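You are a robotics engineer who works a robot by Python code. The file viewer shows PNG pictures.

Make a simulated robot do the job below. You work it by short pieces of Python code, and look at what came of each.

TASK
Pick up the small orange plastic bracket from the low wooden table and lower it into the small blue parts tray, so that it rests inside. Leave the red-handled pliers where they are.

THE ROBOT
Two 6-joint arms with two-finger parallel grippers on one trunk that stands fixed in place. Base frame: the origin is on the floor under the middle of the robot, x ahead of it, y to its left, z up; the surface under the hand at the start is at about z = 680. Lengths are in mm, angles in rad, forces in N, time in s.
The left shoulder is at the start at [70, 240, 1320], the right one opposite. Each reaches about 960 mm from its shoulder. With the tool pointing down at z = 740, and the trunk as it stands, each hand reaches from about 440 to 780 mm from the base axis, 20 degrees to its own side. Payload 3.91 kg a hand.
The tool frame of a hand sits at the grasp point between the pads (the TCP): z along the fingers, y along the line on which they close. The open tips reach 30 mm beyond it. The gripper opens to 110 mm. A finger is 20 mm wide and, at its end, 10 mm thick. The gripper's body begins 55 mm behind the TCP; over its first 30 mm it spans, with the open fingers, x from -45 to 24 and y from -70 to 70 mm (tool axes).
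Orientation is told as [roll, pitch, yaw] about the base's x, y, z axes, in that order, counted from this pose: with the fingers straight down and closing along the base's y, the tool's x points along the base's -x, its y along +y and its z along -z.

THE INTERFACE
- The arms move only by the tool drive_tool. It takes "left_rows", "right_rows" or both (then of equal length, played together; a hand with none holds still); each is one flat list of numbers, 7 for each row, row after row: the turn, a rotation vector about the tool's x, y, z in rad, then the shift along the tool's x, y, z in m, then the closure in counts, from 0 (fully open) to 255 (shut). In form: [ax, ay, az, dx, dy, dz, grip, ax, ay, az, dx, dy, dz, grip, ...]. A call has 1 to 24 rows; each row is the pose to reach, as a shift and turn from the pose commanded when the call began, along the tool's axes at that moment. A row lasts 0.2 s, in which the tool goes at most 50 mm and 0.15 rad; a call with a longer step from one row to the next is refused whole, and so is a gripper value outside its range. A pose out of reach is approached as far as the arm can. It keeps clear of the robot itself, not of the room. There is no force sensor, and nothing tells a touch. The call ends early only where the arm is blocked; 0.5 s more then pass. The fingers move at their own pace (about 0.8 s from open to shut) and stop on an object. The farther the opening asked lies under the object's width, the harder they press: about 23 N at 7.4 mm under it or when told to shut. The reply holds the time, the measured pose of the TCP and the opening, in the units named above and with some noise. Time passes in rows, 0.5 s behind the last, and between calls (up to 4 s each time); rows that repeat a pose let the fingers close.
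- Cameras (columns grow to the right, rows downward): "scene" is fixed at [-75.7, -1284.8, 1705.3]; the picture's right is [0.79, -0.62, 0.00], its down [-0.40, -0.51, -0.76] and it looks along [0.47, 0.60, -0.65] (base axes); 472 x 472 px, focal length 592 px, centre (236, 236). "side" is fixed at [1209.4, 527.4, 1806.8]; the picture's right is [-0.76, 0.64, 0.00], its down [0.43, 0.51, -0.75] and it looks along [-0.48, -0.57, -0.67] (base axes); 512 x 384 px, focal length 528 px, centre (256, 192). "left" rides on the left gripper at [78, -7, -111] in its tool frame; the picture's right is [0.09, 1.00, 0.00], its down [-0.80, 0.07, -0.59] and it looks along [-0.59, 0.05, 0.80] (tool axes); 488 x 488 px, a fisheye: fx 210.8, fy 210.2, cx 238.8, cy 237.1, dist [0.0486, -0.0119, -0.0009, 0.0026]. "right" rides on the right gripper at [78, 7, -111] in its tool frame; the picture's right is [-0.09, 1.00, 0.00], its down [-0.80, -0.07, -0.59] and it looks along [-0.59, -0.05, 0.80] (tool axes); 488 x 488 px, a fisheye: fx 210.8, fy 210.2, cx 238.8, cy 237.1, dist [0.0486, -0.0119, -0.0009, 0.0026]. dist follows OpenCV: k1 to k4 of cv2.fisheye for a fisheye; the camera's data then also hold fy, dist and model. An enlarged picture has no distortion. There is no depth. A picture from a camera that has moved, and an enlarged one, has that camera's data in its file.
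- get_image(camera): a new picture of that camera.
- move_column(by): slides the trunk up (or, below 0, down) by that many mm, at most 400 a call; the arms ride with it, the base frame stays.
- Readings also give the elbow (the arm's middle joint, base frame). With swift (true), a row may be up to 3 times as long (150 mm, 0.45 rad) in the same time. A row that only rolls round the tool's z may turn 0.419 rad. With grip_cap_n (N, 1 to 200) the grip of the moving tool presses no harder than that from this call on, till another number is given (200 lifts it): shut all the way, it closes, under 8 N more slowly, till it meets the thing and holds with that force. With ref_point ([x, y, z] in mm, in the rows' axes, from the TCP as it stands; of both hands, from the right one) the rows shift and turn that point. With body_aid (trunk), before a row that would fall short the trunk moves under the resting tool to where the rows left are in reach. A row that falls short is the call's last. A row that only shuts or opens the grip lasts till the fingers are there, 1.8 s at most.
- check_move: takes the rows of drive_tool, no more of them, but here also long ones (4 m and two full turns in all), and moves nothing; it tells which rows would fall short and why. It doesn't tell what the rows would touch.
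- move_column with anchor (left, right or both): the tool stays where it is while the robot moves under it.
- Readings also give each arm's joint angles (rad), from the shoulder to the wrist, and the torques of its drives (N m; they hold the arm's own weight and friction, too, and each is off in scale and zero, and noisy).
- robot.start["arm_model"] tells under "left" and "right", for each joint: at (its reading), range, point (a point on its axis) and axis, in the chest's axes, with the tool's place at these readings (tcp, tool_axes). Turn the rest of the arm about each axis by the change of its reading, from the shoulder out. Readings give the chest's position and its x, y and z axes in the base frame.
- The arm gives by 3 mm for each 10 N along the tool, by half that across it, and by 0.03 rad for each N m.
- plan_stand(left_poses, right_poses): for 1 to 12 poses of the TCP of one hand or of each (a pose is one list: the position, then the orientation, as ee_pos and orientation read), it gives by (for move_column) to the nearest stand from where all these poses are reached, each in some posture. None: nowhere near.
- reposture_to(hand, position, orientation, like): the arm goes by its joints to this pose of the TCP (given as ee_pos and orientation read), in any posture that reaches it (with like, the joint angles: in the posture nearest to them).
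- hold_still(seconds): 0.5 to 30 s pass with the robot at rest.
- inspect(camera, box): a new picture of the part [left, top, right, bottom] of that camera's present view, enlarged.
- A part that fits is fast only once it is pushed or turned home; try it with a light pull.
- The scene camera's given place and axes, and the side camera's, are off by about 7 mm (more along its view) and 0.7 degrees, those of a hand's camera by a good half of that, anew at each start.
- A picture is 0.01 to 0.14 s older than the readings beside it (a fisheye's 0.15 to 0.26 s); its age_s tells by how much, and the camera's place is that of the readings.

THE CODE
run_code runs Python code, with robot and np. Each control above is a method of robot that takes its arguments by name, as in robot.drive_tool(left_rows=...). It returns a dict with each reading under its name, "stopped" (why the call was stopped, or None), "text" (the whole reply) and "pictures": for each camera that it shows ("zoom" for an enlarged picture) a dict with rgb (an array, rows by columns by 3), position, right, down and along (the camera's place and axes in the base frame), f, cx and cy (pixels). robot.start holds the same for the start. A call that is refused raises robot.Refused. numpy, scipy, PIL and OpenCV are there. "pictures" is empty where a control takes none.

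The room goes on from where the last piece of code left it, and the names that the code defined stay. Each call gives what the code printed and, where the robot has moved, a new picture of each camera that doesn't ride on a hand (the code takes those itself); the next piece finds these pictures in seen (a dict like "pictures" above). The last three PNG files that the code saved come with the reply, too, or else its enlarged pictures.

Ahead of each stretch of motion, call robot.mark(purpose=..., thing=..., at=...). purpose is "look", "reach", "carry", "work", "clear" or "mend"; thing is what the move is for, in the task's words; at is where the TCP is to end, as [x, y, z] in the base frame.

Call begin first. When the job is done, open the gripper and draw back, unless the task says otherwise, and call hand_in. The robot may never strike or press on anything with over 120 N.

Request:
begin()

```text
The code runs in /workdir/runs/start0.
t: 0.0
left_ee_pos: [723.8, 239.0, 990.1]
left_orientation: [0.002, 0.002, 0.0]
left_finger_gap: 110.1
left_joint angles: [0.822, 0.002, 0.0, 1.166, 0.002, -1.986, 0.0]
left_joint torques: [24.76, 0.03, -1.68, 6.65, 0.51, -0.08, 0.08]
left_elbow: [385.6, 240.6, 1054.7]
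right_ee_pos: [394.6, -598.3, 923.8]
right_orientation: [0.002, 0.003, -0.001]
right_finger_gap: 109.9
right_joint angles: [-0.429, 1.428, 0.0, 1.766, 1.344, -1.176, 0.209]
right_joint torques: [5.68, 21.48, 0.47, 0.58, -0.1, -0.14, -0.09]
right_elbow: [64.3, -645.8, 1257.8]
trunk travel left (down, up): [-815.0, 125.0]
chest position: [2.4, -2.6, 1318.1]
chest axes: [[1.0, 0.0002, -0.0028], [-0.0002, 1.0, 0.0016], [0.0028, -0.0016, 1.0]]
at 0 s; pictures: scene, side
```

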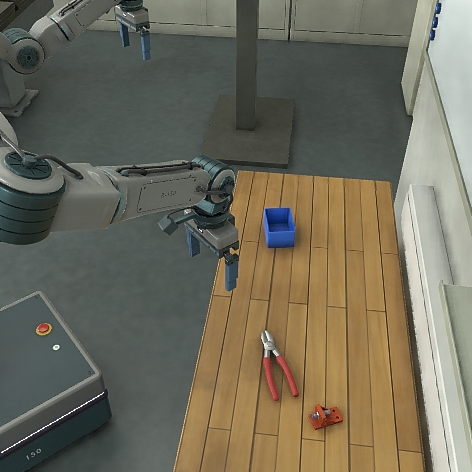

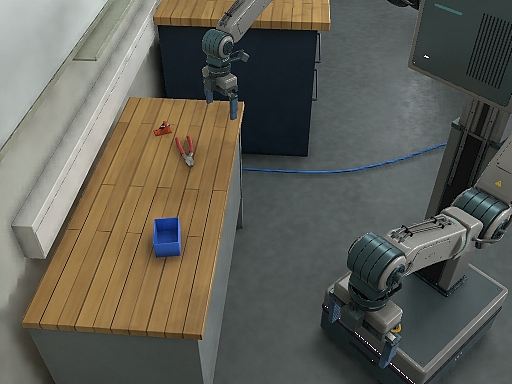

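```python
from PIL import Image
print(robot.start.keys())
for k,v in robot.start['pictures'].items():
    print(k,{a:b for a,b in v.items() if a!='rgb'})
print(robot.start['arm_model'])
r=robot.inspect(camera='scene',box=[290,380,365,455]); Image.fromarray(r['pictures']['zoom']['rgb']).save('a.png'); z1=r['pictures']['zoom']
print({a:b for a,b in z1.items() if a!='rgb'}, z1['rgb'].shape)
r=robot.inspect(camera='side',box=[135,100,195,160]); Image.fromarray(r['pictures']['zoom']['rgb']).save('b.png'); z2=r['pictures']['zoom']
print({a:b for a,b in z2.items() if a!='rgb'}, z2['rgb'].shape)
r=robot.get_image(camera='right'); h0=r['pictures']['right']; Image.fromarray(h0['rgb']).save('c.png')
print({a:b for a,b in h0.items() if a!='rgb'})
```

```text
dict_keys(['stopped', 'text', 't', 'left_ee_pos', 'left_orientation', 'left_finger_gap', 'left_joint angles', 'left_joint torques', 'left_elbow', 'right_ee_pos', 'right_orientation', 'right_finger_gap', 'right_joint angles', 'right_joint torques', 'right_elbow', 'trunk travel left (down, up)', 'chest position', 'chest axes', 'pictures', 'arm_model'])
scene {'position': array([  -75.7, -1284.8,  1705.3]), 'right': array([ 0.7856, -0.6188,  0.    ]), 'down': array([-0.4034, -0.5121, -0.7583]), 'along': array([ 0.4692,  0.5957, -0.652 ]), 'f': 591.5, 'cx': 236.0, 'cy': 236.0, 'age_s': 0.114}
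right {'position': array([ 316.2, -589.9, 1034.4]), 'right': array([0.0875, 0.9962, 0.0023]), 'down': array([ 0.802 , -0.0718,  0.5931]), 'along': array([ 0.591 , -0.0501, -0.8051]), 'f': 210.8, 'cx': 238.8, 'cy': 237.1, 'fy': 210.2, 'dist': array([ 0.0486, -0.0119, -0.0009,  0.0026]), 'model': 'fisheye', 'age_s': 0.215}
left {'position': array([ 646.1,  232.9, 1100.7]), 'right': array([-8.800e-02,  9.961e-01,  3.000e-04]), 'down': array([0.8023, 0.0707, 0.5928]), 'along': array([ 0.5905,  0.0523, -0.8054]), 'f': 210.8, 'cx': 238.8, 'cy': 237.1, 'fy': 210.2, 'dist': array([ 0.0486, -0.0119, -0.0009,  0.0026]), 'model': 'fisheye', 'age_s': 0.252}
side {'position': array([1209.4,  527.4, 1806.8]), 'right': array([-0.7647,  0.6444,  0.    ]), 'down': array([ 0.4296,  0.5098, -0.7453]), 'along': array([-0.4803, -0.57  , -0.6667]), 'f': 527.5, 'cx': 256.0, 'cy': 192.0, 'age_s': 0.112}
{'left': {'at': [0.82135, 0.0014, 0.0, 1.16588, 0.00157, -1.98549, -0.00035], 'range': [[-1.15192, 2.96706], [-0.40143, 2.56563], [0.0, 0.0], [0.03491, 2.51327], [-2.86234, 2.86234], [-2.00713, 2.00713], [-3.00197, 3.00197]], 'point': [[66.3, 168.0, 0.6], [66.3, 242.2, 0.5], [156.5, 242.2, -83.1], [380.8, 242.3, -263.3], [494.1, 242.4, -234.7], [717.7, 242.7, -135.0], [718.0, 242.6, -190.0]], 'axis': [[0.0, -1.0, 0.0016], [0.6792, 0.0012, 0.734], [0.0, 0.0, 0.0], [0.001, -1.0, 0.0007], [-0.9134, -0.0012, -0.4071], [0.0003, -1.0, 0.0022], [-0.0046, 0.0022, 1.0]], 'slides': [False, False, False, False, False, False, False], 'tcp': [718.6, 242.3, -325.0], 'tool_axes': [[-1.0, -0.0001, -0.0046], [-0.0001, 1.0, -0.0022], [0.0046, -0.0022, -1.0]]}, 'right': {'at': [-0.42883, 1.42803, 0.0, 1.76592, 1.34338, -1.1767, 0.20909], 'range': [[-1.15192, 2.96706], [-0.40143, 2.56563], [0.0, 0.0], [0.03491, 2.51327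], [-2.86234, 2.86234], [-2.00713, 2.00713], [-3.00197, 3.00197]], 'point': [[66.3, -163.6, 1.1], [66.3, -237.8, 1.3], [59.0, -359.6, -14.5], [60.4, -643.8, -59.5], [167.0, -641.2, -107.4], [388.4, -594.4, -200.6], [388.7, -594.5, -255.6]], 'axis': [[0.0, -1.0, 0.0016], [-0.9106, 0.0007, 0.4133], [0.0, 0.0, 0.0], [0.4091, -0.1409, 0.9016], [0.9047, 0.1912, -0.3806], [0.208, -0.9781, 0.0029], [0.0042, -0.0021, -1.0]], 'slides': [False, False, False, False, False, False, False], 'tcp': [389.2, -594.8, -390.6], 'tool_axes': [[-1.0, -0.0004, -0.0042], [-0.0003, 1.0, -0.0021], [0.0042, -0.0021, -1.0]]}}
{'position': array([  -75.7, -1284.8,  1705.3]), 'right': array([ 0.7856, -0.6188,  0.    ]), 'down': array([-0.4034, -0.5121, -0.7583]), 'along': array([ 0.4692,  0.5957, -0.652 ]), 'f': 3722.7, 'cx': -339.8, 'cy': -906.2, 'age_s': 0.114} (472, 472, 3)
{'position': array([1209.4,  527.4, 1806.8]), 'right': array([-0.7647,  0.6444,  0.    ]), 'down': array([ 0.4296,  0.5098, -0.7453]), 'along': array([-0.4803, -0.57  , -0.6667]), 'f': 3376.1, 'cx': 838.4, 'cy': 588.8, 'age_s': 0.112} (384, 512, 3)
{'position': array([ 316.2, -589.9, 1034.4]), 'right': array([0.0875, 0.9962, 0.0023]), 'down': array([ 0.802 , -0.0718,  0.5931]), 'along': array([ 0.591 , -0.0501, -0.8051]), 'f': 210.8, 'cx': 238.8, 'cy': 237.1, 'fy': 210.2, 'dist': array([ 0.0486, -0.0119, -0.0009,  0.0026]), 'model': 'fisheye', 'age_s': 0.215}
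at 0 s; pictures: a.png, b.png, c.png
```

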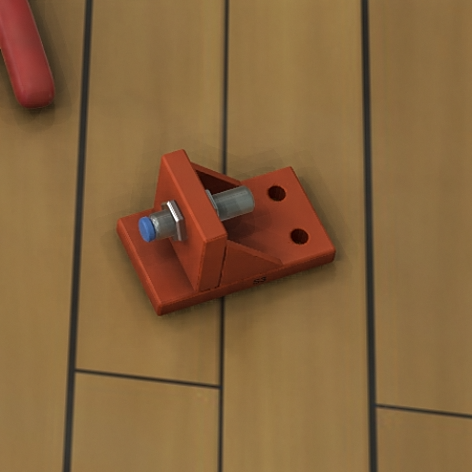

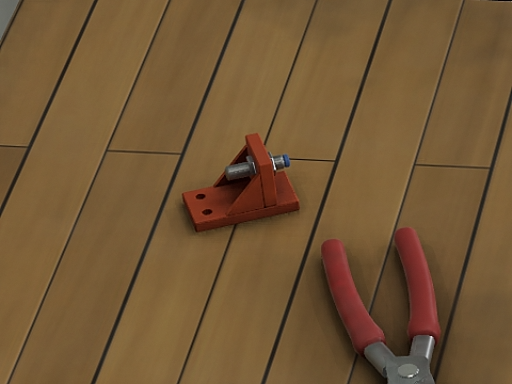

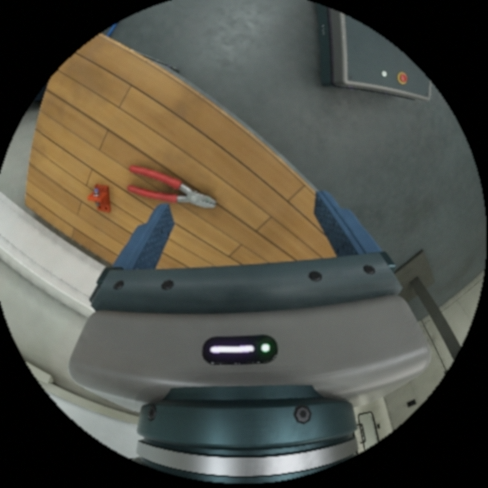

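```python
import cv2
def ray(c,u,v):
    if c.get('model')=='fisheye':
        K=np.array([[c['f'],0,c['cx']],[0,c['fy'],c['cy']],[0,0,1]])
        x,y=cv2.fisheye.undistortPoints(np.array([[[u,v]]],float),K,np.array(c['dist']))[0,0]
    else:
        x,y=(u-c['cx'])/c['f'],(v-c['cy'])/c['f']
    d=c['right']*x+c['down']*y+c['along']; return np.array(c['position'],float),d/np.linalg.norm(d)
def tri(*obs):
    A=np.zeros((3,3));b=np.zeros(3);rs=[ray(*o) for o in obs]
    for p,d in rs:
        M=np.eye(3)-np.outer(d,d);A+=M;b+=M@p
    X=np.linalg.solve(A,b)
    return X.round(1),[round(float(np.linalg.norm(np.cross(X-p,d))),1) for p,d in rs]
def onz(c,u,v,z):
    p,d=ray(c,u,v);return (p+d*(z-p[2])/d[2]).round(1)
def proj(c,X):
    v=np.array(X,float)-c['position'];x,y,z=v@c['right'],v@c['down'],v@c['along']
    if c.get('model')=='fisheye':
        r=np.hypot(x,y);th=np.arctan2(r,z);k=c['dist'];td=th*(1+k[0]*th**2+k[1]*th**4+k[2]*th**6+k[3]*th**8)
        return np.array([c['cx']+c['f']*td*x/r,c['cy']+c['fy']*td*y/r])
    return np.array([c['cx']+c['f']*x/z,c['cy']+c['f']*y/z])
for n,a,b in [('hole1',(277,192),(207,211)),('hole2',(299,236),(200,196)),('blue',(146,229),(288,160)),('c1',(291,167),(195,222)),('c2',(335,250),(183,193)),('c3',(117,221),(299,203)),('top1',(165,154),(272,168)),('top2',(184,150),(260,170)),('top3',(227,235),(246,135)),('top4',(207,240),(258,133))]:
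    print(n,tri((z1,*a),(z2,*b)))
r=robot.inspect(camera='scene',box=[240,188,320,268]); Image.fromarray(r['pictures']['zoom']['rgb']).save('a.png'); t1=r['pictures']['zoom']
r=robot.inspect(camera='side',box=[128,206,208,266]); Image.fromarray(r['pictures']['zoom']['rgb']).save('b.png'); t2=r['pictures']['zoom']
r=robot.inspect(camera='right',box=[70,167,130,227]); Image.fromarray(r['pictures']['zoom']['rgb']).save('c.png'); z3=r['pictures']['zoom']
print({a:b for a,b in z3.items() if a!='rgb'}, z3['rgb'].shape)
```

```text
hole1 (array([ 477. , -892. ,  698.9]), [0.7, 0.7])
hole2 (array([ 471.8, -907. ,  698.6]), [1.0, 1.0])
blue (array([ 427.1, -883.1,  716. ]), [0.2, 0.2])
c1 (array([ 487.3, -888.1,  698.1]), [0.8, 0.8])
c2 (array([ 477.2, -916.9,  697.8]), [0.9, 0.9])
c3 (array([ 431.9, -867.9,  696.9]), [0.4, 0.4])
top1 (array([ 444.8, -871.3,  724.8]), [0.2, 0.2])
top2 (array([ 450.6, -873.9,  724.6]), [0.1, 0.1])
top3 (array([ 439.3, -904.2,  727.3]), [0.7, 0.7])
top4 (array([ 433.2, -901.7,  727.3]), [0.5, 0.5])
{'position': array([ 316.2, -589.9, 1034.4]), 'right': array([0.0875, 0.9962, 0.0023]), 'down': array([ 0.802 , -0.0718,  0.5931]), 'along': array([ 0.591 , -0.0501, -0.8051]), 'f': 1023.9, 'cx': 1060.9, 'cy': 491.1, 'age_s': 0.215} (488, 488, 3)
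at 0 s; pictures: a.png, b.png, c.png
```

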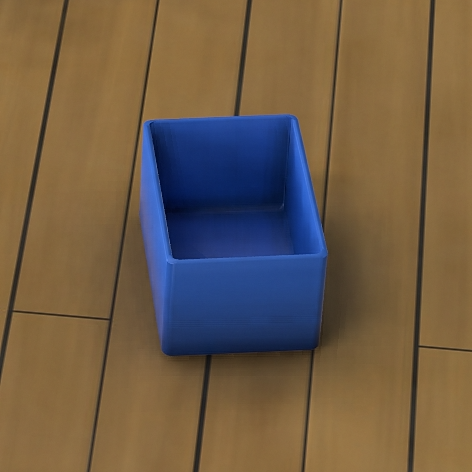

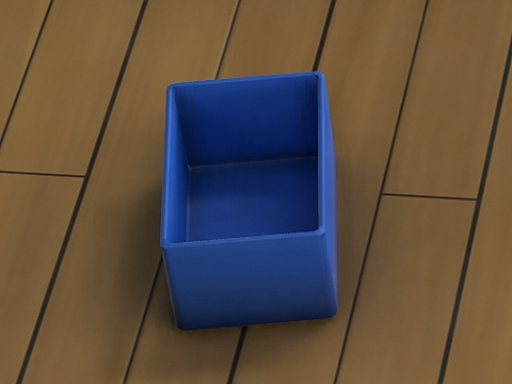

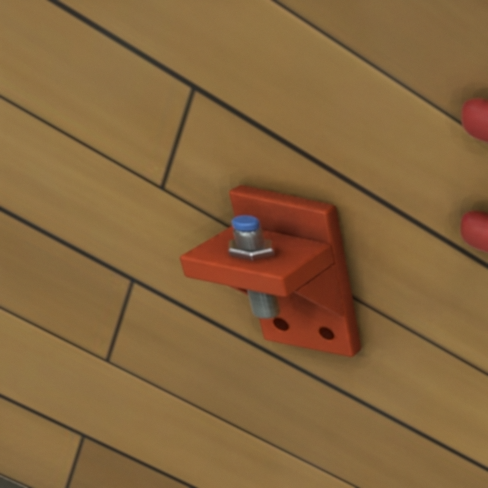

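```python
for n,a,b in [('farL',(145,121),(324,232)),('farR',(295,115),(162,246)),('nearR',(326,256),(168,85)),('nearL',(169,262),(322,72))]:
    print(n,tri((t1,*a),(t2,*b)))
print('seam',tri((t1,111,319),(t2,383,194)) )
print('seam',tri((t1,417,347),(t2,85,177)) )
# bracket w/ hand cam
for n,a,b,c in [('hole1',(277,192),(207,211),(327,333)),('hole2',(299,236),(200,196),(281,324)),('blue',(146,229),(288,160),(245,221)),('c1',(291,167),(195,222),(351,354)),('c3',(117,221),(299,203),(331,207)),('top1',(165,154),(272,168),(287,280)),('top4',(207,240),(258,133),(181,258))]:
    print(n,tri((z1,*a),(z3,*c)),tri((z2,*b),(z3,*c)),tri((z1,*a),(z2,*b),(z3,*c)))
print('seam',tri((z1,76,371),(z2,334,161)),tri((z1,76,371),(z3,193,89)),tri((z2,334,161),(z3,193,89)))
print('seam',tri((z1,220,387),(z3,163,186)))
print('seam',tri((z1,374,405),(z2,181,153)),tri((z1,374,405),(z3,132,281)))
r=robot.get_image(camera='left'); hl=r['pictures']['left']; Image.fromarray(hl['rgb']).save('a.png')
r=robot.inspect(camera='scene',box=[130,130,290,310]); Image.fromarray(r['pictures']['zoom']['rgb']).save('b.png'); g1=r['pictures']['zoom']
r=robot.inspect(camera='side',box=[170,20,290,140]); Image.fromarray(r['pictures']['zoom']['rgb']).save('c.png'); g2=r['pictures']['zoom']
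```

```text
farL (array([ 740.8, -363.4,  743.4]), [4.1, 4.1])
farR (array([ 797.2, -401.4,  742.7]), [3.6, 3.6])
nearR (array([ 742.7, -482.5,  742.7]), [2.7, 2.7])
nearL (array([ 686.4, -444.5,  743.6]), [3.3, 3.3])
seam (array([ 683.3, -410.5,  689.5]), [4.1, 4.1])
seam (array([ 779.1, -507.4,  688. ]), [2.3, 2.3])
hole1 (array([ 479.4, -886.2,  683.6]), [4.8, 4.8]) (array([ 475. , -887. ,  692.8]), [8.6, 8.6]) (array([ 476.5, -888.2,  692.7]), [3.2, 7.6, 9.8])
hole2 (array([ 473.8, -901.4,  683.7]), [4.5, 4.5]) (array([ 470. , -902.8,  692.1]), [8.5, 8.5]) (array([ 471.3, -903.5,  692.4]), [2.7, 7.7, 9.5])
blue (array([ 428.5, -877.3,  701.7]), [5.1, 5.1]) (array([ 424.6, -878. ,  710.1]), [8.3, 8.3]) (array([ 426.3, -879.3,  710. ]), [3.6, 7.2, 9.7])
c1 (array([ 489.5, -882.3,  682.7]), [4.9, 4.9]) (array([ 485.1, -883.6,  691.6]), [8.7, 8.7]) (array([ 486.6, -884.4,  691.9]), [3.3, 7.7, 10.0])
c3 (array([ 433.1, -861.4,  681.5]), [5.6, 5.6]) (array([ 429.2, -862. ,  691.2]), [8.9, 8.9]) (array([ 430.9, -863.7,  690.8]), [3.9, 7.7, 10.4])
top1 (array([ 446.4, -866.2,  711.5]), [4.9, 4.9]) (array([ 442.2, -866.7,  719.1]), [7.5, 7.5]) (array([ 444. , -867.9,  719.2]), [3.8, 6.3, 8.9])
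top4 (array([ 434.9, -896. ,  712.9]), [4.8, 4.8]) (array([ 431.2, -897.3,  720.8]), [8.4, 8.4]) (array([ 432.7, -898.1,  721.1]), [3.2, 7.4, 9.5])
seam (array([ 389.9, -895.5,  692.2]), [0.8, 0.8]) (array([ 390.3, -889.3,  678. ]), [5.0, 5.0]) (array([ 387.6, -890.1,  686.7]), [8.6, 8.6])
seam (array([ 421.2, -920. ,  677.2]), [4.9, 4.9])
seam (array([ 452.5, -958.6,  692.1]), [1.7, 1.7]) (array([ 454. , -953.1,  677.3]), [4.1, 4.1])
at 0 s; pictures: a.png, b.png, c.png
```

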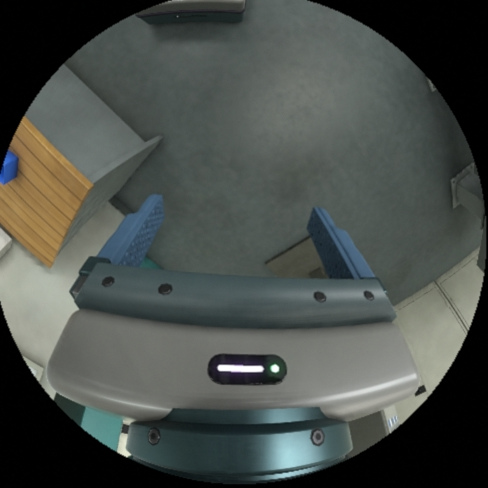

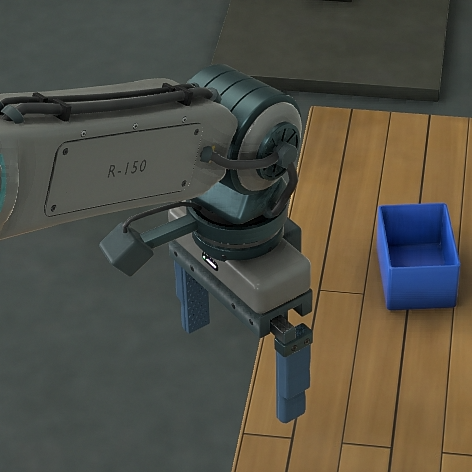

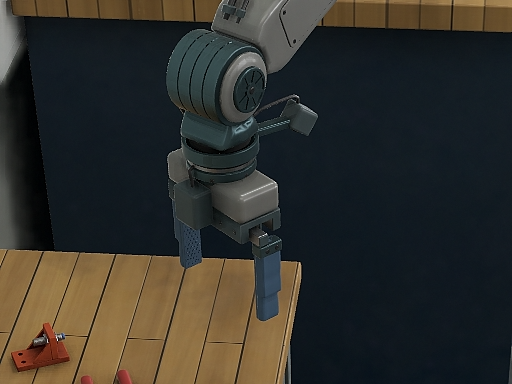

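```python
def zoom(cam,box,name=None,scale=2):
    z=robot.inspect(camera=cam,box=[int(b) for b in box])['pictures']['zoom']
    if name: save(z,name,scale)
    return z
def save(z,name,scale=2,pts=None,lines=None):
    im=cv2.resize(z['rgb'],None,fx=scale,fy=scale,interpolation=cv2.INTER_CUBIC).copy()
    for X in (pts if pts is not None else []):
        p=(proj(z,X)+0.5)*scale-0.5; cv2.circle(im,(int(round(p[0])),int(round(p[1]))),2,(255,255,0),-1)
    for A,B in (lines if lines is not None else []):
        P=np.array([(proj(z,np.array(A)*(1-t)+np.array(B)*t)+0.5)*scale-0.5 for t in np.linspace(0,1,8)])
        cv2.polylines(im,[np.round(P*16).astype(np.int32)],False,(255,255,0),1,cv2.LINE_AA,4)
    Image.fromarray(im).save(name)
f1=zoom('scene',[175,220,255,300],'a.png')
f2=zoom('side',[185,66,265,126],'b.png')
f3=zoom('side',[320,295,420,375],'c.png')
for z in (f1,f2,f3): print(z['f'],z['cx'],z['cy'],z['rgb'].shape)
```

```text
3490.0 359.9 94.4 (472, 472, 3)
3376.1 454.4 806.4 (384, 512, 3)
2532.1 -291.2 -494.4 (384, 512, 3)
at 0 s; pictures: a.png, b.png, c.png
```

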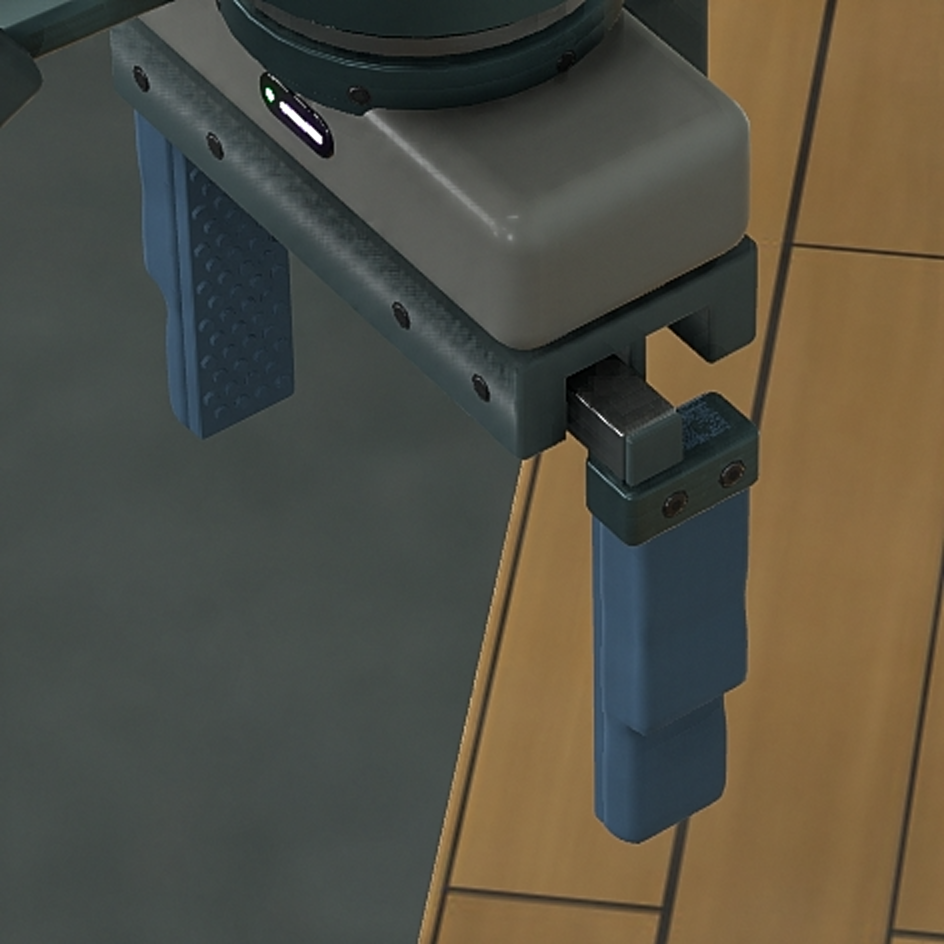

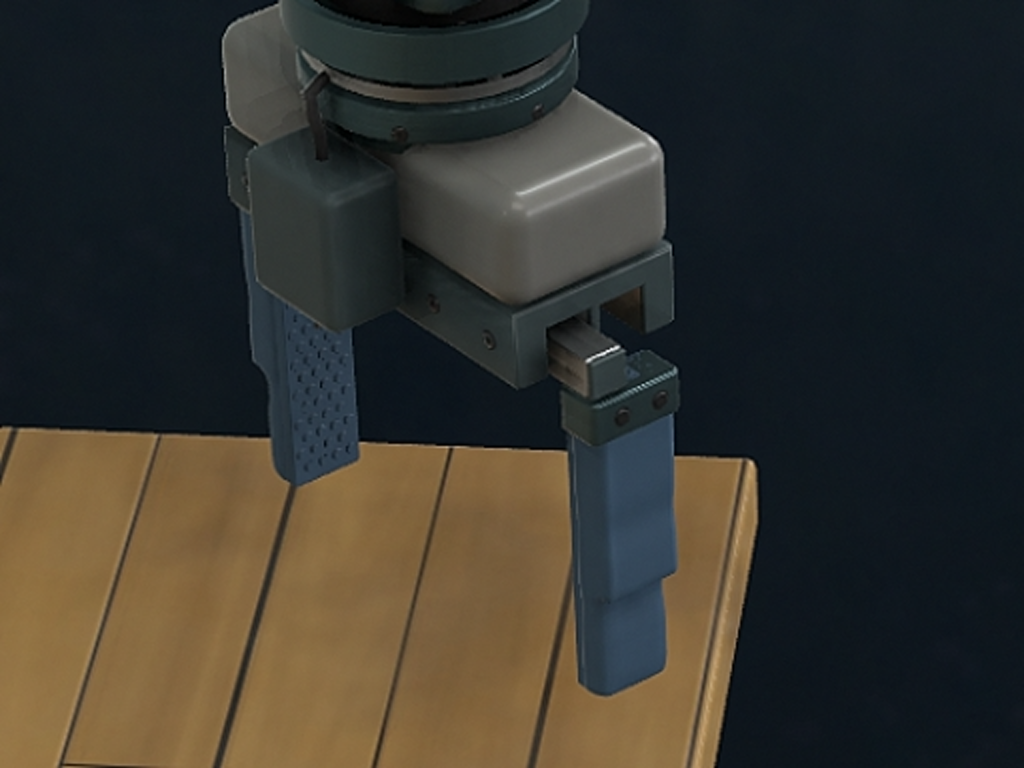

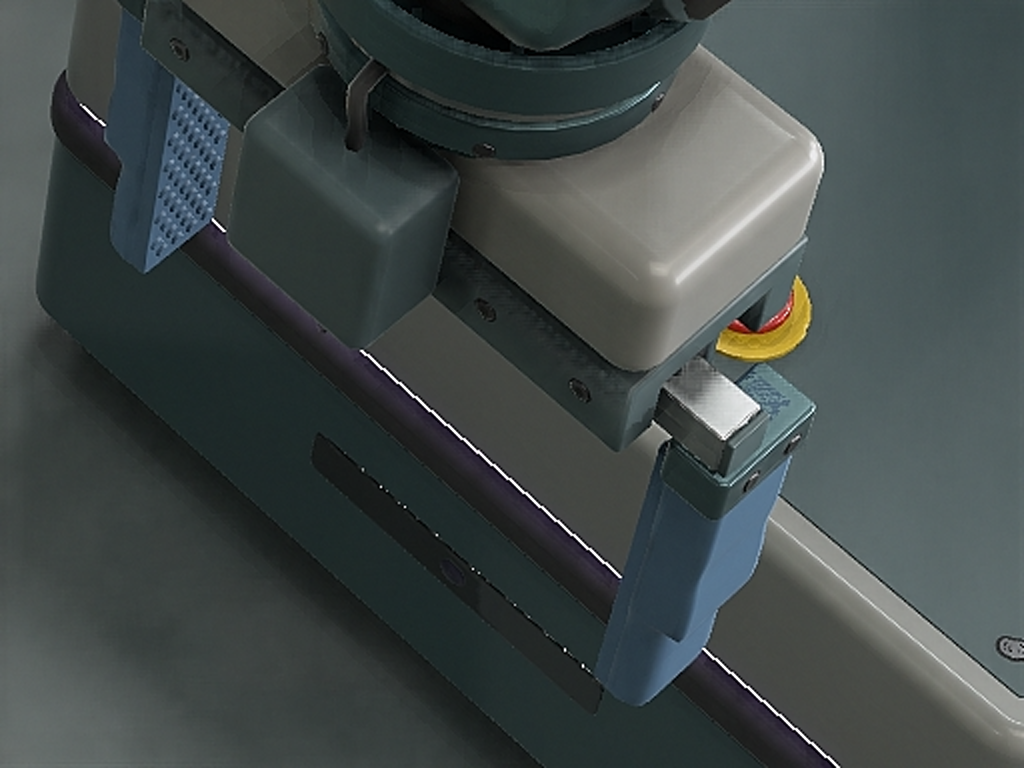

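```python
from scipy.spatial.transform import Rotation as Rot
R0=np.diag([-1.,1,-1])
def Rtool(o): return Rot.from_euler('xyz',o).as_matrix()@R0
S=robot.start
PR=np.array(S['right_ee_pos']);RR=Rtool(S['right_orientation']);PL=np.array(S['left_ee_pos']);RL=Rtool(S['left_orientation'])
def h(u,v,s=2): return ((u+.5)/s-.5,(v+.5)/s-.5)
for z,P,R,t,px in [(f1,PR,RR,(10,55,30),(202,438)),(f1,PR,RR,(-10,55,30),(294,394)),(f1,PR,RR,(10,-55,30),(596,815)),(f2,PR,RR,(-10,-55,30),(297,486)),(f2,PR,RR,(10,-55,30),(358,459)),(f2,PR,RR,(-10,55,30),(578,682)),(f3,PL,RL,(-10,-55,30),(145,272)),(f3,PL,RL,(10,-55,30),(213,218)),(f3,PL,RL,(-10,55,30),(597,685))]:
    print(t,(proj(z,P+R@np.array(t))-h(*px)).round(1))
def ontoolx(z,P,R,px,x,off):
    u,v=np.array(h(*px))+off; p,d=ray(z,u,v); p=R.T@(p-P); d=R.T@d
    return (p+d*(x-p[0])/d[0]).round(1)
off=proj(f1,PR+RR@np.array((10,55,30)))-h(202,438)
for px in [(172,410),(167,330),(163,292),(147,268),(141,215),(140,180),(136,120)]: print(px,ontoolx(f1,PR,RR,px,9,off))
off=proj(f1,PR+RR@np.array((10,-55,30)))-h(596,815)
for px in [(633,843),(628,730),(645,733),(635,548)]: print(px,ontoolx(f1,PR,RR,px,9,off))
for px in [(724,795),(724,695),(747,682),(745,590),(749,495)]: print(px,ontoolx(f1,PR,RR,px,-9,off))
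off=proj(f2,PR+RR@np.array((-10,-55,30)))-h(297,486)
for px in [(275,468),(268,400),(266,375),(253,360),(249,300),(239,215)]: print(px,ontoolx(f2,PR,RR,px,-9,off))
k1=zoom('right',[105,185,195,275],'a.png'); k2=zoom('right',[300,175,390,265],'b.png')
k3=zoom('left',[0,120,80,200],'c.png')
```

```text
(10, 55, 30) [-27.   22.2]
(-10, 55, 30) [-24.9  19.6]
(10, -55, 30) [-29.1  18.2]
(-10, -55, 30) [12.2 23.1]
(10, -55, 30) [14.2 22.3]
(-10, 55, 30) [ 9.  21.6]
(-10, -55, 30) [ 1.5 14.6]
(10, -55, 30) [ 2.7 13.5]
(-10, 55, 30) [-5.9  4.8]
(172, 410) [ 9.  65.7 32. ]
(167, 330) [ 9.  65.4 13.4]
(163, 292) [ 9.  65.8  5. ]
(147, 268) [ 9.  70.4  2.8]
(141, 215) [ 9.  71.1 -8.6]
(140, 180) [  9.   70.6 -16.8]
(136, 120) [  9.   70.4 -30. ]
(633, 843) [  9.  -63.5  30.2]
(628, 730) [  9.  -62.6   5.3]
(645, 733) [  9.  -67.    2.4]
(635, 548) [  9.  -65.1 -36.4]
(724, 795) [ -9.  -64.   30.2]
(724, 695) [ -9.  -64.1   7.4]
(747, 682) [ -9.  -70.   -0.2]
(745, 590) [ -9.  -69.5 -20. ]
(749, 495) [ -9.  -70.5 -41.1]
(275, 468) [ -9.  -65.6  30.4]
(268, 400) [ -9.  -66.5  11.2]
(266, 375) [ -9.  -66.5   4.1]
(253, 360) [ -9.  -71.7   2.2]
(249, 300) [ -9.  -71.5 -14.8]
(239, 215) [ -9.  -73.  -37.8]
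at 0 s; pictures: a.png, b.png, c.png
```

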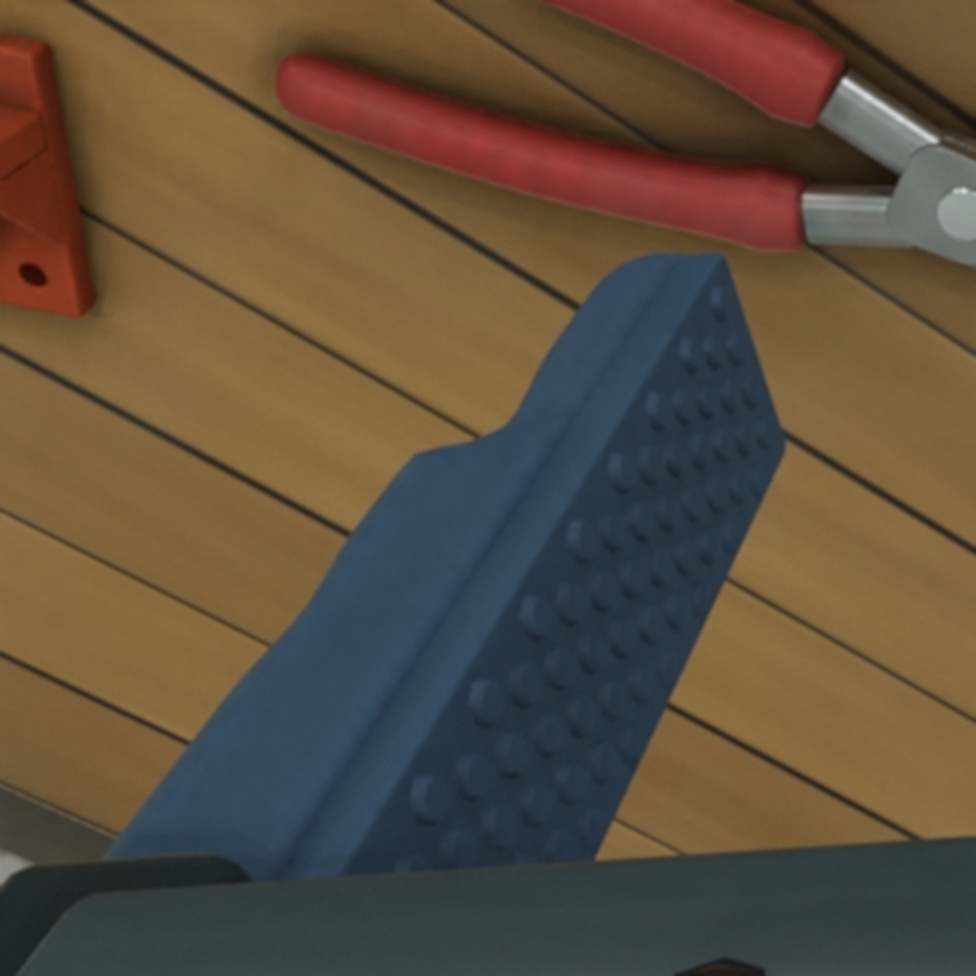

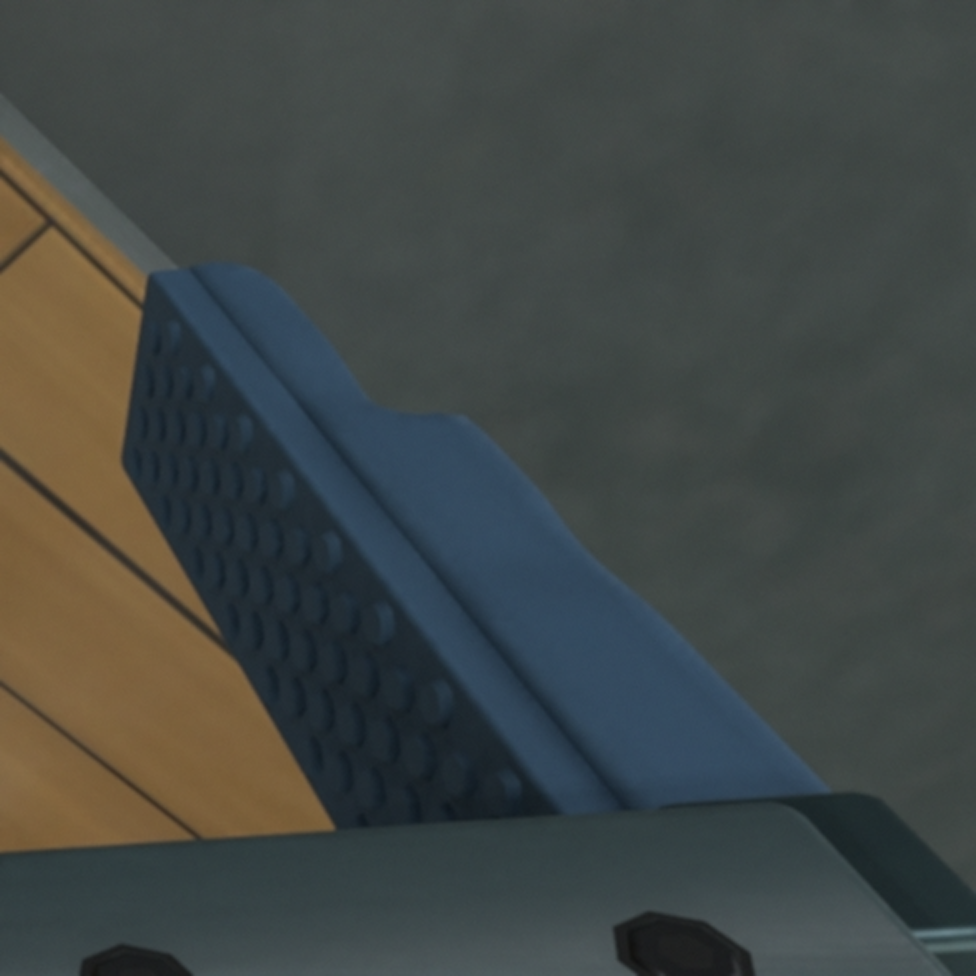

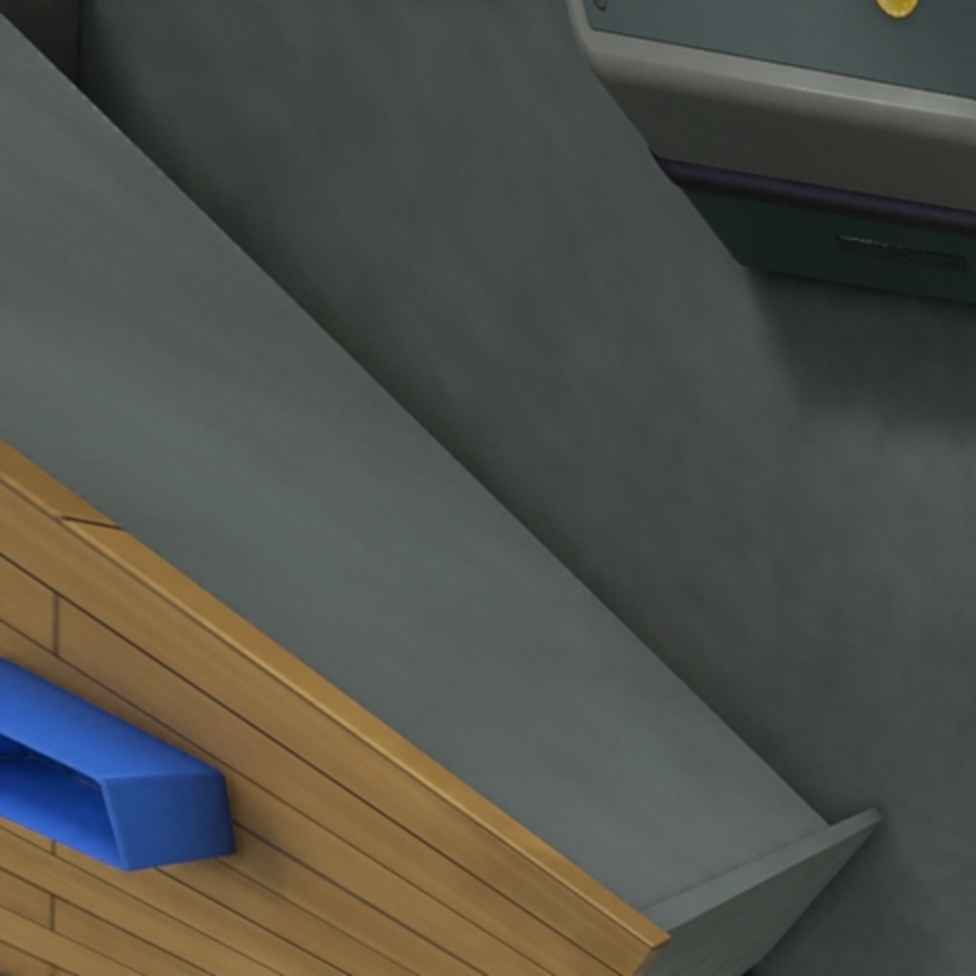

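```python
from scipy.optimize import least_squares
OBS=[]  # (camname, pic, pointname or known xyz, (u,v), sigma_px)
def add(cam,z,name,px,s=1,sig=1.5): OBS.append((cam,z,name,np.array(h(*px,s)),sig))
for cam,z,P,R,t,px in [('scene',f1,PR,RR,(10,55,30),(202,438)),('scene',f1,PR,RR,(-10,55,30),(294,394)),('scene',f1,PR,RR,(10,-55,30),(596,815)),('side',f2,PR,RR,(-10,-55,30),(297,486)),('side',f2,PR,RR,(10,-55,30),(358,459)),('side',f2,PR,RR,(-10,55,30),(578,682)),('side',f3,PL,RL,(-10,-55,30),(145,272)),('side',f3,PL,RL,(10,-55,30),(213,218)),
   ('right',k1,PR,RR,(10,-55,30),(722,255)),('right',k1,PR,RR,(-10,-55,30),(785,445)),('right',k2,PR,RR,(10,55,30),(149,274)),('right',k2,PR,RR,(-10,55,30),(123,462))]:
    add(cam,z,P+R@np.array(t),px,2,3.0)
for n,a,b,c in [('hole1',(277,192),(207,211),(327,333)),('hole2',(299,236),(200,196),(281,324)),('blue',(146,229),(288,160),(245,221)),('c1',(291,167),(195,222),(351,354)),('c3',(117,221),(299,203),(331,207)),('top1',(165,154),(272,168),(287,280)),('top4',(207,240),(258,133),(181,258)),('s1',(76,371),(334,161),(193,89)),('s2',(220,387),None,(163,186)),('s3',(374,405),(181,153),(132,281)),('c2',(335,250),(183,193),None),('top2',(184,150),(260,170),(283,295)),('top3',(227,235),(246,135),(185,275))]:
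    for cam,z,p in (('scene',z1,a),('side',z2,b),('right',z3,c)):
        if p is not None: add(cam,z,n,p,1,2.0)
for n,a,b in [('farL',(145,121),(324,232)),('farR',(295,115),(162,246)),('nearR',(326,256),(168,85)),('nearL',(169,262),(322,72)),('s4',(111,319),(383,194)),('s5',(417,347),(85,177))]:
    add('scene',t1,n,a,1,2);add('side',t2,n,b,1,2)
add('left',k3,'farL',(102,780),2,2);add('left',k3,'farR',(126,869),2,2);add('left',k3,'s4',(57,655),2,2)
CAMS=['scene','side','right','left'];CORR={c:np.zeros(6) for c in CAMS}
def cc(cam,z,corr=None):
    x=(corr or CORR)[cam];Rc=np.array([z['right'],z['down'],z['along']]).T
    o=dict(z);o['position']=z['position']+Rc@x[:3];Rn=Rc@Rot.from_rotvec(x[3:]).as_matrix()
    o['right'],o['down'],o['along']=Rn.T;return o
PTS={}
def BA(verbose=True):
    global CORR,PTS
    names=sorted({o[2] for o in OBS if isinstance(o[2],str)})
    names=[n for n in names if sum(1 for o in OBS if isinstance(o[2],str) and o[2]==n)>1]
    use=[o for o in OBS if not isinstance(o[2],str) or o[2] in names]
    X0=[tri(*[(cc(o[0],o[1]),*o[3]) for o in use if isinstance(o[2],str) and o[2]==n])[0] for n in names]
    x0=np.concatenate([CORR[c] for c in CAMS]+X0)
    def un(x): return {c:x[6*i:6*i+6] for i,c in enumerate(CAMS)},{n:x[24+3*i:27+3*i] for i,n in enumerate(names)}
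    def res(x):
        C,P=un(x);r=[]
        for cam,z,n,px,sig in use: r+=list((proj(cc(cam,z,C),P[n] if isinstance(n,str) else n)-px)/sig)
        for c in CAMS:
            k=1 if c in('scene','side') else .55
            r+=list(C[c][:3]/(np.array([5,5,9])*k))+list(C[c][3:]/(0.009*k))
        sp=[P[n][2] for n in names if n[0]=='s' and n[1].isdigit()]
        r+=list((np.array(sp)-np.mean(sp))/0.3)
        return np.array(r)
    s=least_squares(res,x0,x_scale='jac',loss='soft_l1');CORR,PTS=un(s.x)
    if verbose:
        for c in CAMS: print(c,CORR[c][:3].round(1),np.degrees(CORR[c][3:]).round(2))
        r=res(s.x)
        for i,o in enumerate(use):
            if np.abs(r[2*i:2*i+2]).max()>1.5: print('  res',o[0],o[2],(r[2*i:2*i+2]*o[4]).round(1))
        for n in names: print(n,PTS[n].round(1))
BA()
```

```text
scene [-4.   1.3 -0.6] [-0.23 -0.26 -0.45]
side [-1.   0.5  6.7] [-0.33  0.19  0.14]
right [-3.5  1.7  4.4] [ 0.01 -0.35  0.1 ]
left [ 0.9 -0.2  6.8] [-0.02  0.32  0.04]
  res side top2 [-0.7 -4.9]
blue [ 424.4 -877.9  703.1]
c1 [ 484.4 -882.7  685.6]
c2 [ 474.6 -911.6  685.3]
c3 [ 429.  -862.4  683.4]
farL [ 736.3 -357.1  733.7]
farR [ 792.7 -395.1  733.7]
hole1 [ 474.4 -886.5  686.2]
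hole2 [ 469.1 -901.7  686. ]
nearL [ 682.1 -438.2  733.6]
nearR [ 738.7 -476.   733.2]
s1 [ 386.9 -890.5  678.8]
s2 [ 417.4 -920.7  678.7]
s3 [ 450.  -953.5  678.8]
s4 [ 678.9 -404.6  678.8]
s5 [ 775.3 -500.9  678.7]
top1 [ 442.  -866.5  713. ]
top2 [ 446.8 -869.7  714.3]
top3 [ 436.8 -898.8  714.3]
top4 [ 430.8 -896.3  714.4]
at 0 s; pictures: none, as the robot has not moved
```

```python
yb=np.radians(-19.8);yt=np.radians(56.2)
W=np.mean([PTS[k] for k in('top1','top2','top3','top4')],0);T=np.mean([PTS[k] for k in('farL','farR','nearL','nearR')],0);print(W,T)
poses=[[W[0],W[1],734,0,0,yb],[W[0],W[1],810,0,0,yb],[T[0]-7,T[1]-11,810,0,0,yt],[T[0]-7,T[1]-11,736,0,0,yt]]
r=robot.plan_stand(right_poses=[[float(a) for a in p] for p in poses]);print(r['text'])
AM=S['arm_model']['right']
def fk(q):
    R=np.eye(3);t=np.zeros(3);pts=[]
    for i in range(7):
        a=np.array(AM['axis'][i]);p=np.array(AM['point'][i]);pts.append(R@p+t)
        if np.linalg.norm(a)==0: continue
        Ri=Rot.from_rotvec(a/np.linalg.norm(a)*(q[i]-AM['at'][i])).as_matrix()
        t=R@(p-Ri@p)+t;R=R@Ri
    return R@np.array(AM['tcp'])+t,R@np.array(AM['tool_axes']).T,pts
def ik(P,R,chest,q0):
    def res(q):
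        p,Rr,_=fk(q);return np.concatenate([p+chest-P,300*Rot.from_matrix(Rr@R.T).as_rotvec()])
    lo=np.array([a for a,b in AM['range']])-1e-6;hi=np.array([b for a,b in AM['range']])+1e-6
    s=least_squares(res,np.clip(q0,lo+1e-7,hi-1e-7),bounds=(lo,hi));return s.x,np.linalg.norm(s.fun)
for by in(-200,-250,-300,-350,-400):
    ch=np.array(S['chest position'])+[0,0,by];q=np.array(AM['at']);print(by)
    for p in [[*PR,0,0,0]]+poses[1::-1]+[[588,-655,810,0,0,(yb+yt)/2]]+poses[2:]:
        q,e=ik(np.array(p[:3]),Rtool(p[3:]),ch,q);print('  ',q.round(2),round(e,1),(fk(q)[2][3]+ch).round(0))
```

```text
[ 439.07341287 -882.84918905  714.00245343] [ 737.4531793  -416.59545625  733.52704312]
by: None
-200
   [-0.02  1.57 -0.    1.8   1.57 -1.63  0.22] 42.3 [  89. -650. 1120.]
   [ 0.71  1.09 -0.    0.58  0.74 -1.64 -0.49] 1.5 [ 207. -605.  990.]
   [ 0.77  1.01 -0.    0.35  0.66 -1.46 -0.58] 1.5 [ 235. -589.  979.]
   [ 0.66  0.78 -0.    1.11  0.63 -1.89 -0.65] 0.0 [ 264. -530.  904.]
   [ 0.91  0.3  -0.    0.98  0.2  -1.92 -1.16] 0.0 [ 391. -363.  897.]
   [ 0.86  0.29 -0.    0.88  0.19 -1.76 -1.17] 0.0 [ 380. -358.  879.]
-250
   [ 0.12  1.57 -0.    1.79  1.6  -1.77  0.23] 40.1 [  89. -650. 1073.]
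   [ 0.76  1.13 -0.    0.64  0.72 -1.73 -0.48] 1.0 [ 205. -611.  956.]
   [ 0.73  1.06 -0.    0.51  0.71 -1.58 -0.53] 0.0 [ 217. -599.  935.]
   [ 0.73  0.81 -0.    1.15  0.63 -1.98 -0.64] 0.0 [ 273. -536.  871.]
   [ 0.97  0.31 -0.    1.02  0.19 -2.   -1.16] 1.3 [ 402. -365.  865.]
   [ 0.89  0.3  -0.    0.96  0.2  -1.87 -1.16] 0.0 [ 387. -362.  840.]
-300
   [ 0.27  1.57 -0.    1.79  1.64 -1.89  0.23] 31.7 [  88. -650. 1025.]
   [ 0.86  1.14 -0.    0.66  0.65 -1.83 -0.49] 0.0 [ 212. -613.  924.]
   [ 0.74  1.11 -0.    0.6   0.72 -1.68 -0.49] 0.0 [ 208. -607.  899.]
   [ 0.77  0.84 -0.    1.18  0.66 -2.01 -0.64] 18.4 [ 275. -545.  837.]
   [ 1.06  0.31 -0.    0.96  0.17 -2.01 -1.18] 23.0 [ 420. -365.  847.]
   [ 0.94  0.31 -0.    1.01  0.2  -1.97 -1.16] 0.0 [ 397. -365.  806.]
-350
   [ 0.41  1.57  0.    1.78  1.66 -2.    0.23] 17.5 [  87. -650.  978.]
   [ 0.99  1.14  0.    0.66  0.55 -1.92 -0.52] 0.9 [ 223. -613.  894.]
   [ 0.81  1.13  0.    0.65  0.69 -1.78 -0.48] 0.0 [ 209. -612.  865.]
   [ 0.8   0.88  0.    1.22  0.71 -2.01 -0.62] 43.0 [ 272. -556.  802.]
   [ 1.19  0.3   0.    0.83  0.13 -2.01 -1.2 ] 41.5 [ 440. -362.  843.]
   [ 1.01  0.31  0.    0.99  0.18 -2.01 -1.17] 12.7 [ 411. -366.  781.]
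-400
   [ 0.39  1.72  0.    1.76  1.79 -1.93  0.2 ] 1.6 [  64. -646.  983.]
   [ 1.18  1.12 -0.    0.62  0.38 -1.99 -0.58] 0.6 [ 242. -609.  870.]
   [ 0.93  1.14 -0.    0.66  0.61 -1.87 -0.5 ] 0.0 [ 217. -613.  834.]
   [ 0.83  0.92 -0.    1.27  0.77 -2.01 -0.59] 67.1 [ 265. -567.  767.]
   [ 1.36  0.29 -0.    0.63  0.07 -2.01 -1.23] 53.4 [ 458. -357.  859.]
   [ 1.12  0.31 -0.    0.9   0.15 -2.01 -1.19] 33.2 [ 430. -364.  769.]
at 0 s; pictures: scene, side
```

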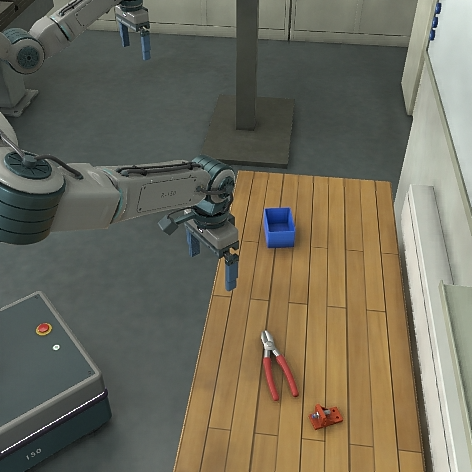

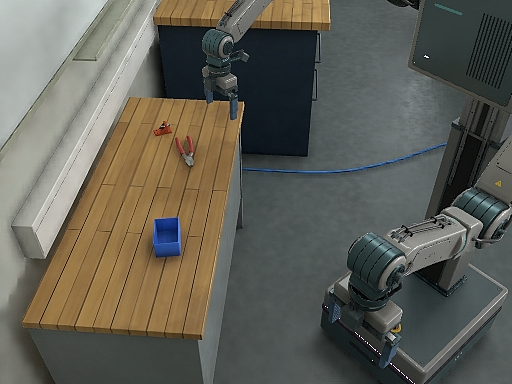

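```python
def ps(ps_): return robot.plan_stand(right_poses=[[float(a) for a in p] for p in ps_])['text']
for p in poses: print(np.round(p,2),ps([p]))
print(ps(poses[:2]),ps(poses[2:]),ps([poses[0],poses[3]]))
IDX=[0,1,3,4,5,6]
def ik(P,R,chest,q0):
    def full(x): q=np.zeros(7);q[IDX]=x;return q
    def res(x):
        p,Rr,_=fk(full(x));return np.concatenate([p+chest-P,300*Rot.from_matrix(Rr@R.T).as_rotvec()])
    lo=np.array([a for a,b in AM['range']])[IDX];hi=np.array([b for a,b in AM['range']])[IDX]
    s=least_squares(res,np.clip(np.array(q0)[IDX],lo+1e-4,hi-1e-4),bounds=(lo,hi));return full(s.x),np.linalg.norm(s.fun)
for by in(-100,-150,-200,-250,-300):
    ch=np.array(S['chest position'])+[0,0,by];q=np.array(AM['at']);print(by)
    for p in [[*PR,0,0,0]]+poses[1::-1]+[[588,-655,810,0,0,(yb+yt)/2]]+poses[2:]:
        q,e=ik(np.array(p[:3]),Rtool(p[3:]),ch,q);print('  ',q.round(2),round(e,1),(fk(q)[2][3]+ch).round(0))
```

```text
[ 4.3907e+02 -8.8285e+02  7.3400e+02  0.0000e+00  0.0000e+00 -3.5000e-01] by: None
[ 4.3907e+02 -8.8285e+02  8.1000e+02  0.0000e+00  0.0000e+00 -3.5000e-01] by: None
[ 730.45 -427.6   810.      0.      0.      0.98] by: -200.0
[ 730.45 -427.6   736.      0.      0.      0.98] by: -300.0
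by: None by: -200.0 by: None
-100
   [-0.31  1.57  0.    1.79  1.51 -1.32  0.23] 28.6 [  88. -650. 1214.]
   [ 0.94  0.98  0.    0.1   0.52 -1.33 -0.67] 2.0 [ 265. -581. 1103.]
   [ 0.81  0.93  0.    0.1   0.63 -1.19 -0.67] 23.5 [ 259. -570. 1066.]
   [ 0.59  0.72  0.    0.97  0.58 -1.69 -0.7 ] 0.0 [ 259. -511.  976.]
   [ 0.85  0.28  0.    0.82  0.19 -1.69 -1.17] 0.0 [ 378. -355.  975.]
   [ 0.86  0.26  0.    0.6   0.17 -1.48 -1.2 ] 0.0 [ 383. -347.  978.]
-150
   [-0.17  1.57  0.    1.79  1.54 -1.48  0.22] 38.4 [  88. -650. 1167.]
   [ 0.75  1.04  0.    0.43  0.68 -1.52 -0.55] 0.0 [ 226. -594. 1032.]
   [ 0.89  0.97  0.    0.1   0.56 -1.28 -0.67] 8.6 [ 263. -578. 1040.]
   [ 0.62  0.75  0.    1.06  0.61 -1.79 -0.67] 0.0 [ 259. -522.  939.]
   [ 0.87  0.29  0.    0.92  0.19 -1.81 -1.16] 0.0 [ 383. -360.  933.]
   [ 0.85  0.28  0.    0.77  0.18 -1.63 -1.18] 0.0 [ 378. -353.  924.]
-200
   [-0.02  1.57  0.    1.8   1.57 -1.63  0.22] 42.3 [  89. -650. 1120.]
   [ 0.73  1.09  0.    0.56  0.72 -1.64 -0.5 ] 0.0 [ 211. -604.  992.]
   [ 0.81  1.01  0.    0.31  0.63 -1.45 -0.6 ] 0.0 [ 241. -588.  984.]
   [ 0.66  0.78  0.    1.11  0.63 -1.89 -0.65] 0.0 [ 264. -530.  904.]
   [ 0.91  0.3   0.    0.98  0.2  -1.92 -1.16] 0.0 [ 391. -363.  897.]
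   [ 0.86  0.29  0.    0.88  0.19 -1.76 -1.17] 0.0 [ 380. -358.  879.]
-250
   [ 0.12  1.57  0.    1.79  1.6  -1.77  0.23] 40.1 [  89. -650. 1073.]
   [ 0.77  1.12  0.    0.63  0.71 -1.73 -0.48] 0.0 [ 207. -610.  957.]
   [ 0.73  1.06  0.    0.51  0.71 -1.58 -0.53] 0.0 [ 217. -599.  936.]
   [ 0.73  0.81  0.    1.15  0.63 -1.98 -0.64] 0.0 [ 273. -536.  871.]
   [ 0.97  0.31  0.    1.02  0.19 -2.01 -1.16] 0.6 [ 402. -366.  865.]
   [ 0.89  0.3   0.    0.96  0.2  -1.87 -1.16] 0.0 [ 387. -362.  840.]
-300
   [ 0.27  1.57  0.    1.79  1.64 -1.89  0.23] 31.7 [  88. -650. 1025.]
   [ 0.86  1.14  0.    0.66  0.65 -1.83 -0.49] 0.0 [ 212. -613.  924.]
   [ 0.74  1.11  0.    0.6   0.72 -1.68 -0.49] 0.0 [ 208. -607.  899.]
   [ 0.77  0.84  0.    1.18  0.66 -2.01 -0.64] 18.4 [ 275. -545.  837.]
   [ 1.06  0.31  0.    0.96  0.17 -2.01 -1.18] 23.0 [ 420. -365.  847.]
   [ 0.94  0.31  0.    1.01  0.2  -1.97 -1.16] 0.0 [ 397. -365.  806.]
at 0 s; pictures: scene, side
```

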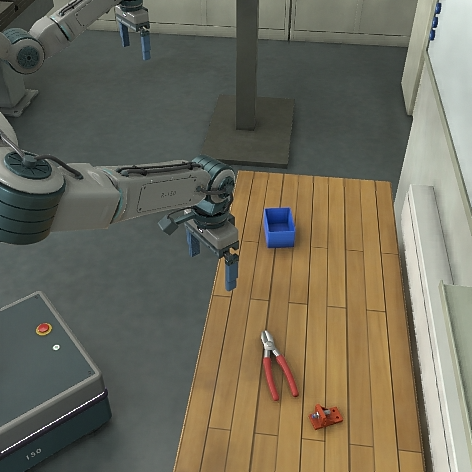

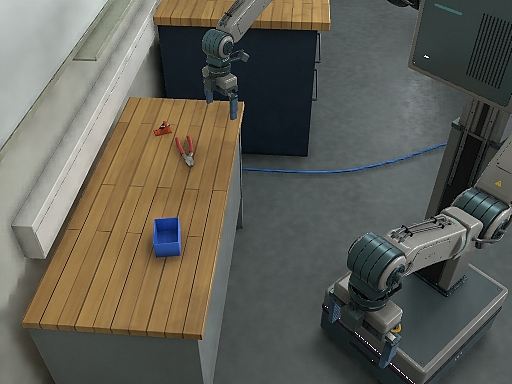

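```python
CMD={'P':PR.copy(),'R':Rtool([0,0,0])}
def row(P,R,g,P0=None,R0_=None):
    P0=CMD['P'] if P0 is None else P0;Rb=CMD['R'] if R0_ is None else R0_
    return [float(a) for a in (*Rot.from_matrix(Rb.T@R).as_rotvec(),*(Rb.T@(np.array(P)-P0)/1000),g)]
for z in (934,984,1034,1084):
    r=robot.check_move(right_rows=row([W[0],W[1],z],Rtool([0,0,yb]),0));print(z,r['text'])
for d in (10,20,40,60,80):
    print(d,ps([[W[0]-d*.5,W[1]+d*.866,734,0,0,yb]]))
for ro in (-0.1,-0.2,-0.3):
    print(ro,ps([[W[0],W[1],734,ro,0,yb]]),ps([[W[0],W[1],734,0,ro,yb]]))
print(ps([[W[0],W[1],734,0,0,yb+np.pi]]))
```

```text
934 every row is in reach
984 every row is in reach
1034 right hand would fall short: row 1 (row 1: the arm can't take that pose from this posture; short by 276.0 mm and 0.314 rad; another posture of the arm reaches the last pose; with body_aid the robot looks for a place from which the rows are in reach)
1084 right hand would fall short: row 1 (row 1: the arm can't take that pose from this posture; short by 306.0 mm and 0.314 rad; another posture of the arm reaches the last pose; with body_aid the robot looks for a place from which the rows are in reach)
10 by: -400.0
20 by: -300.0
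40 by: -400.0
60 by: -400.0
80 by: -300.0
-0.1 by: -400.0 by: -400.0
-0.2 by: -400.0 by: -400.0
-0.3 by: -400.0 by: -400.0
by: None
at 0 s; pictures: scene, side
```

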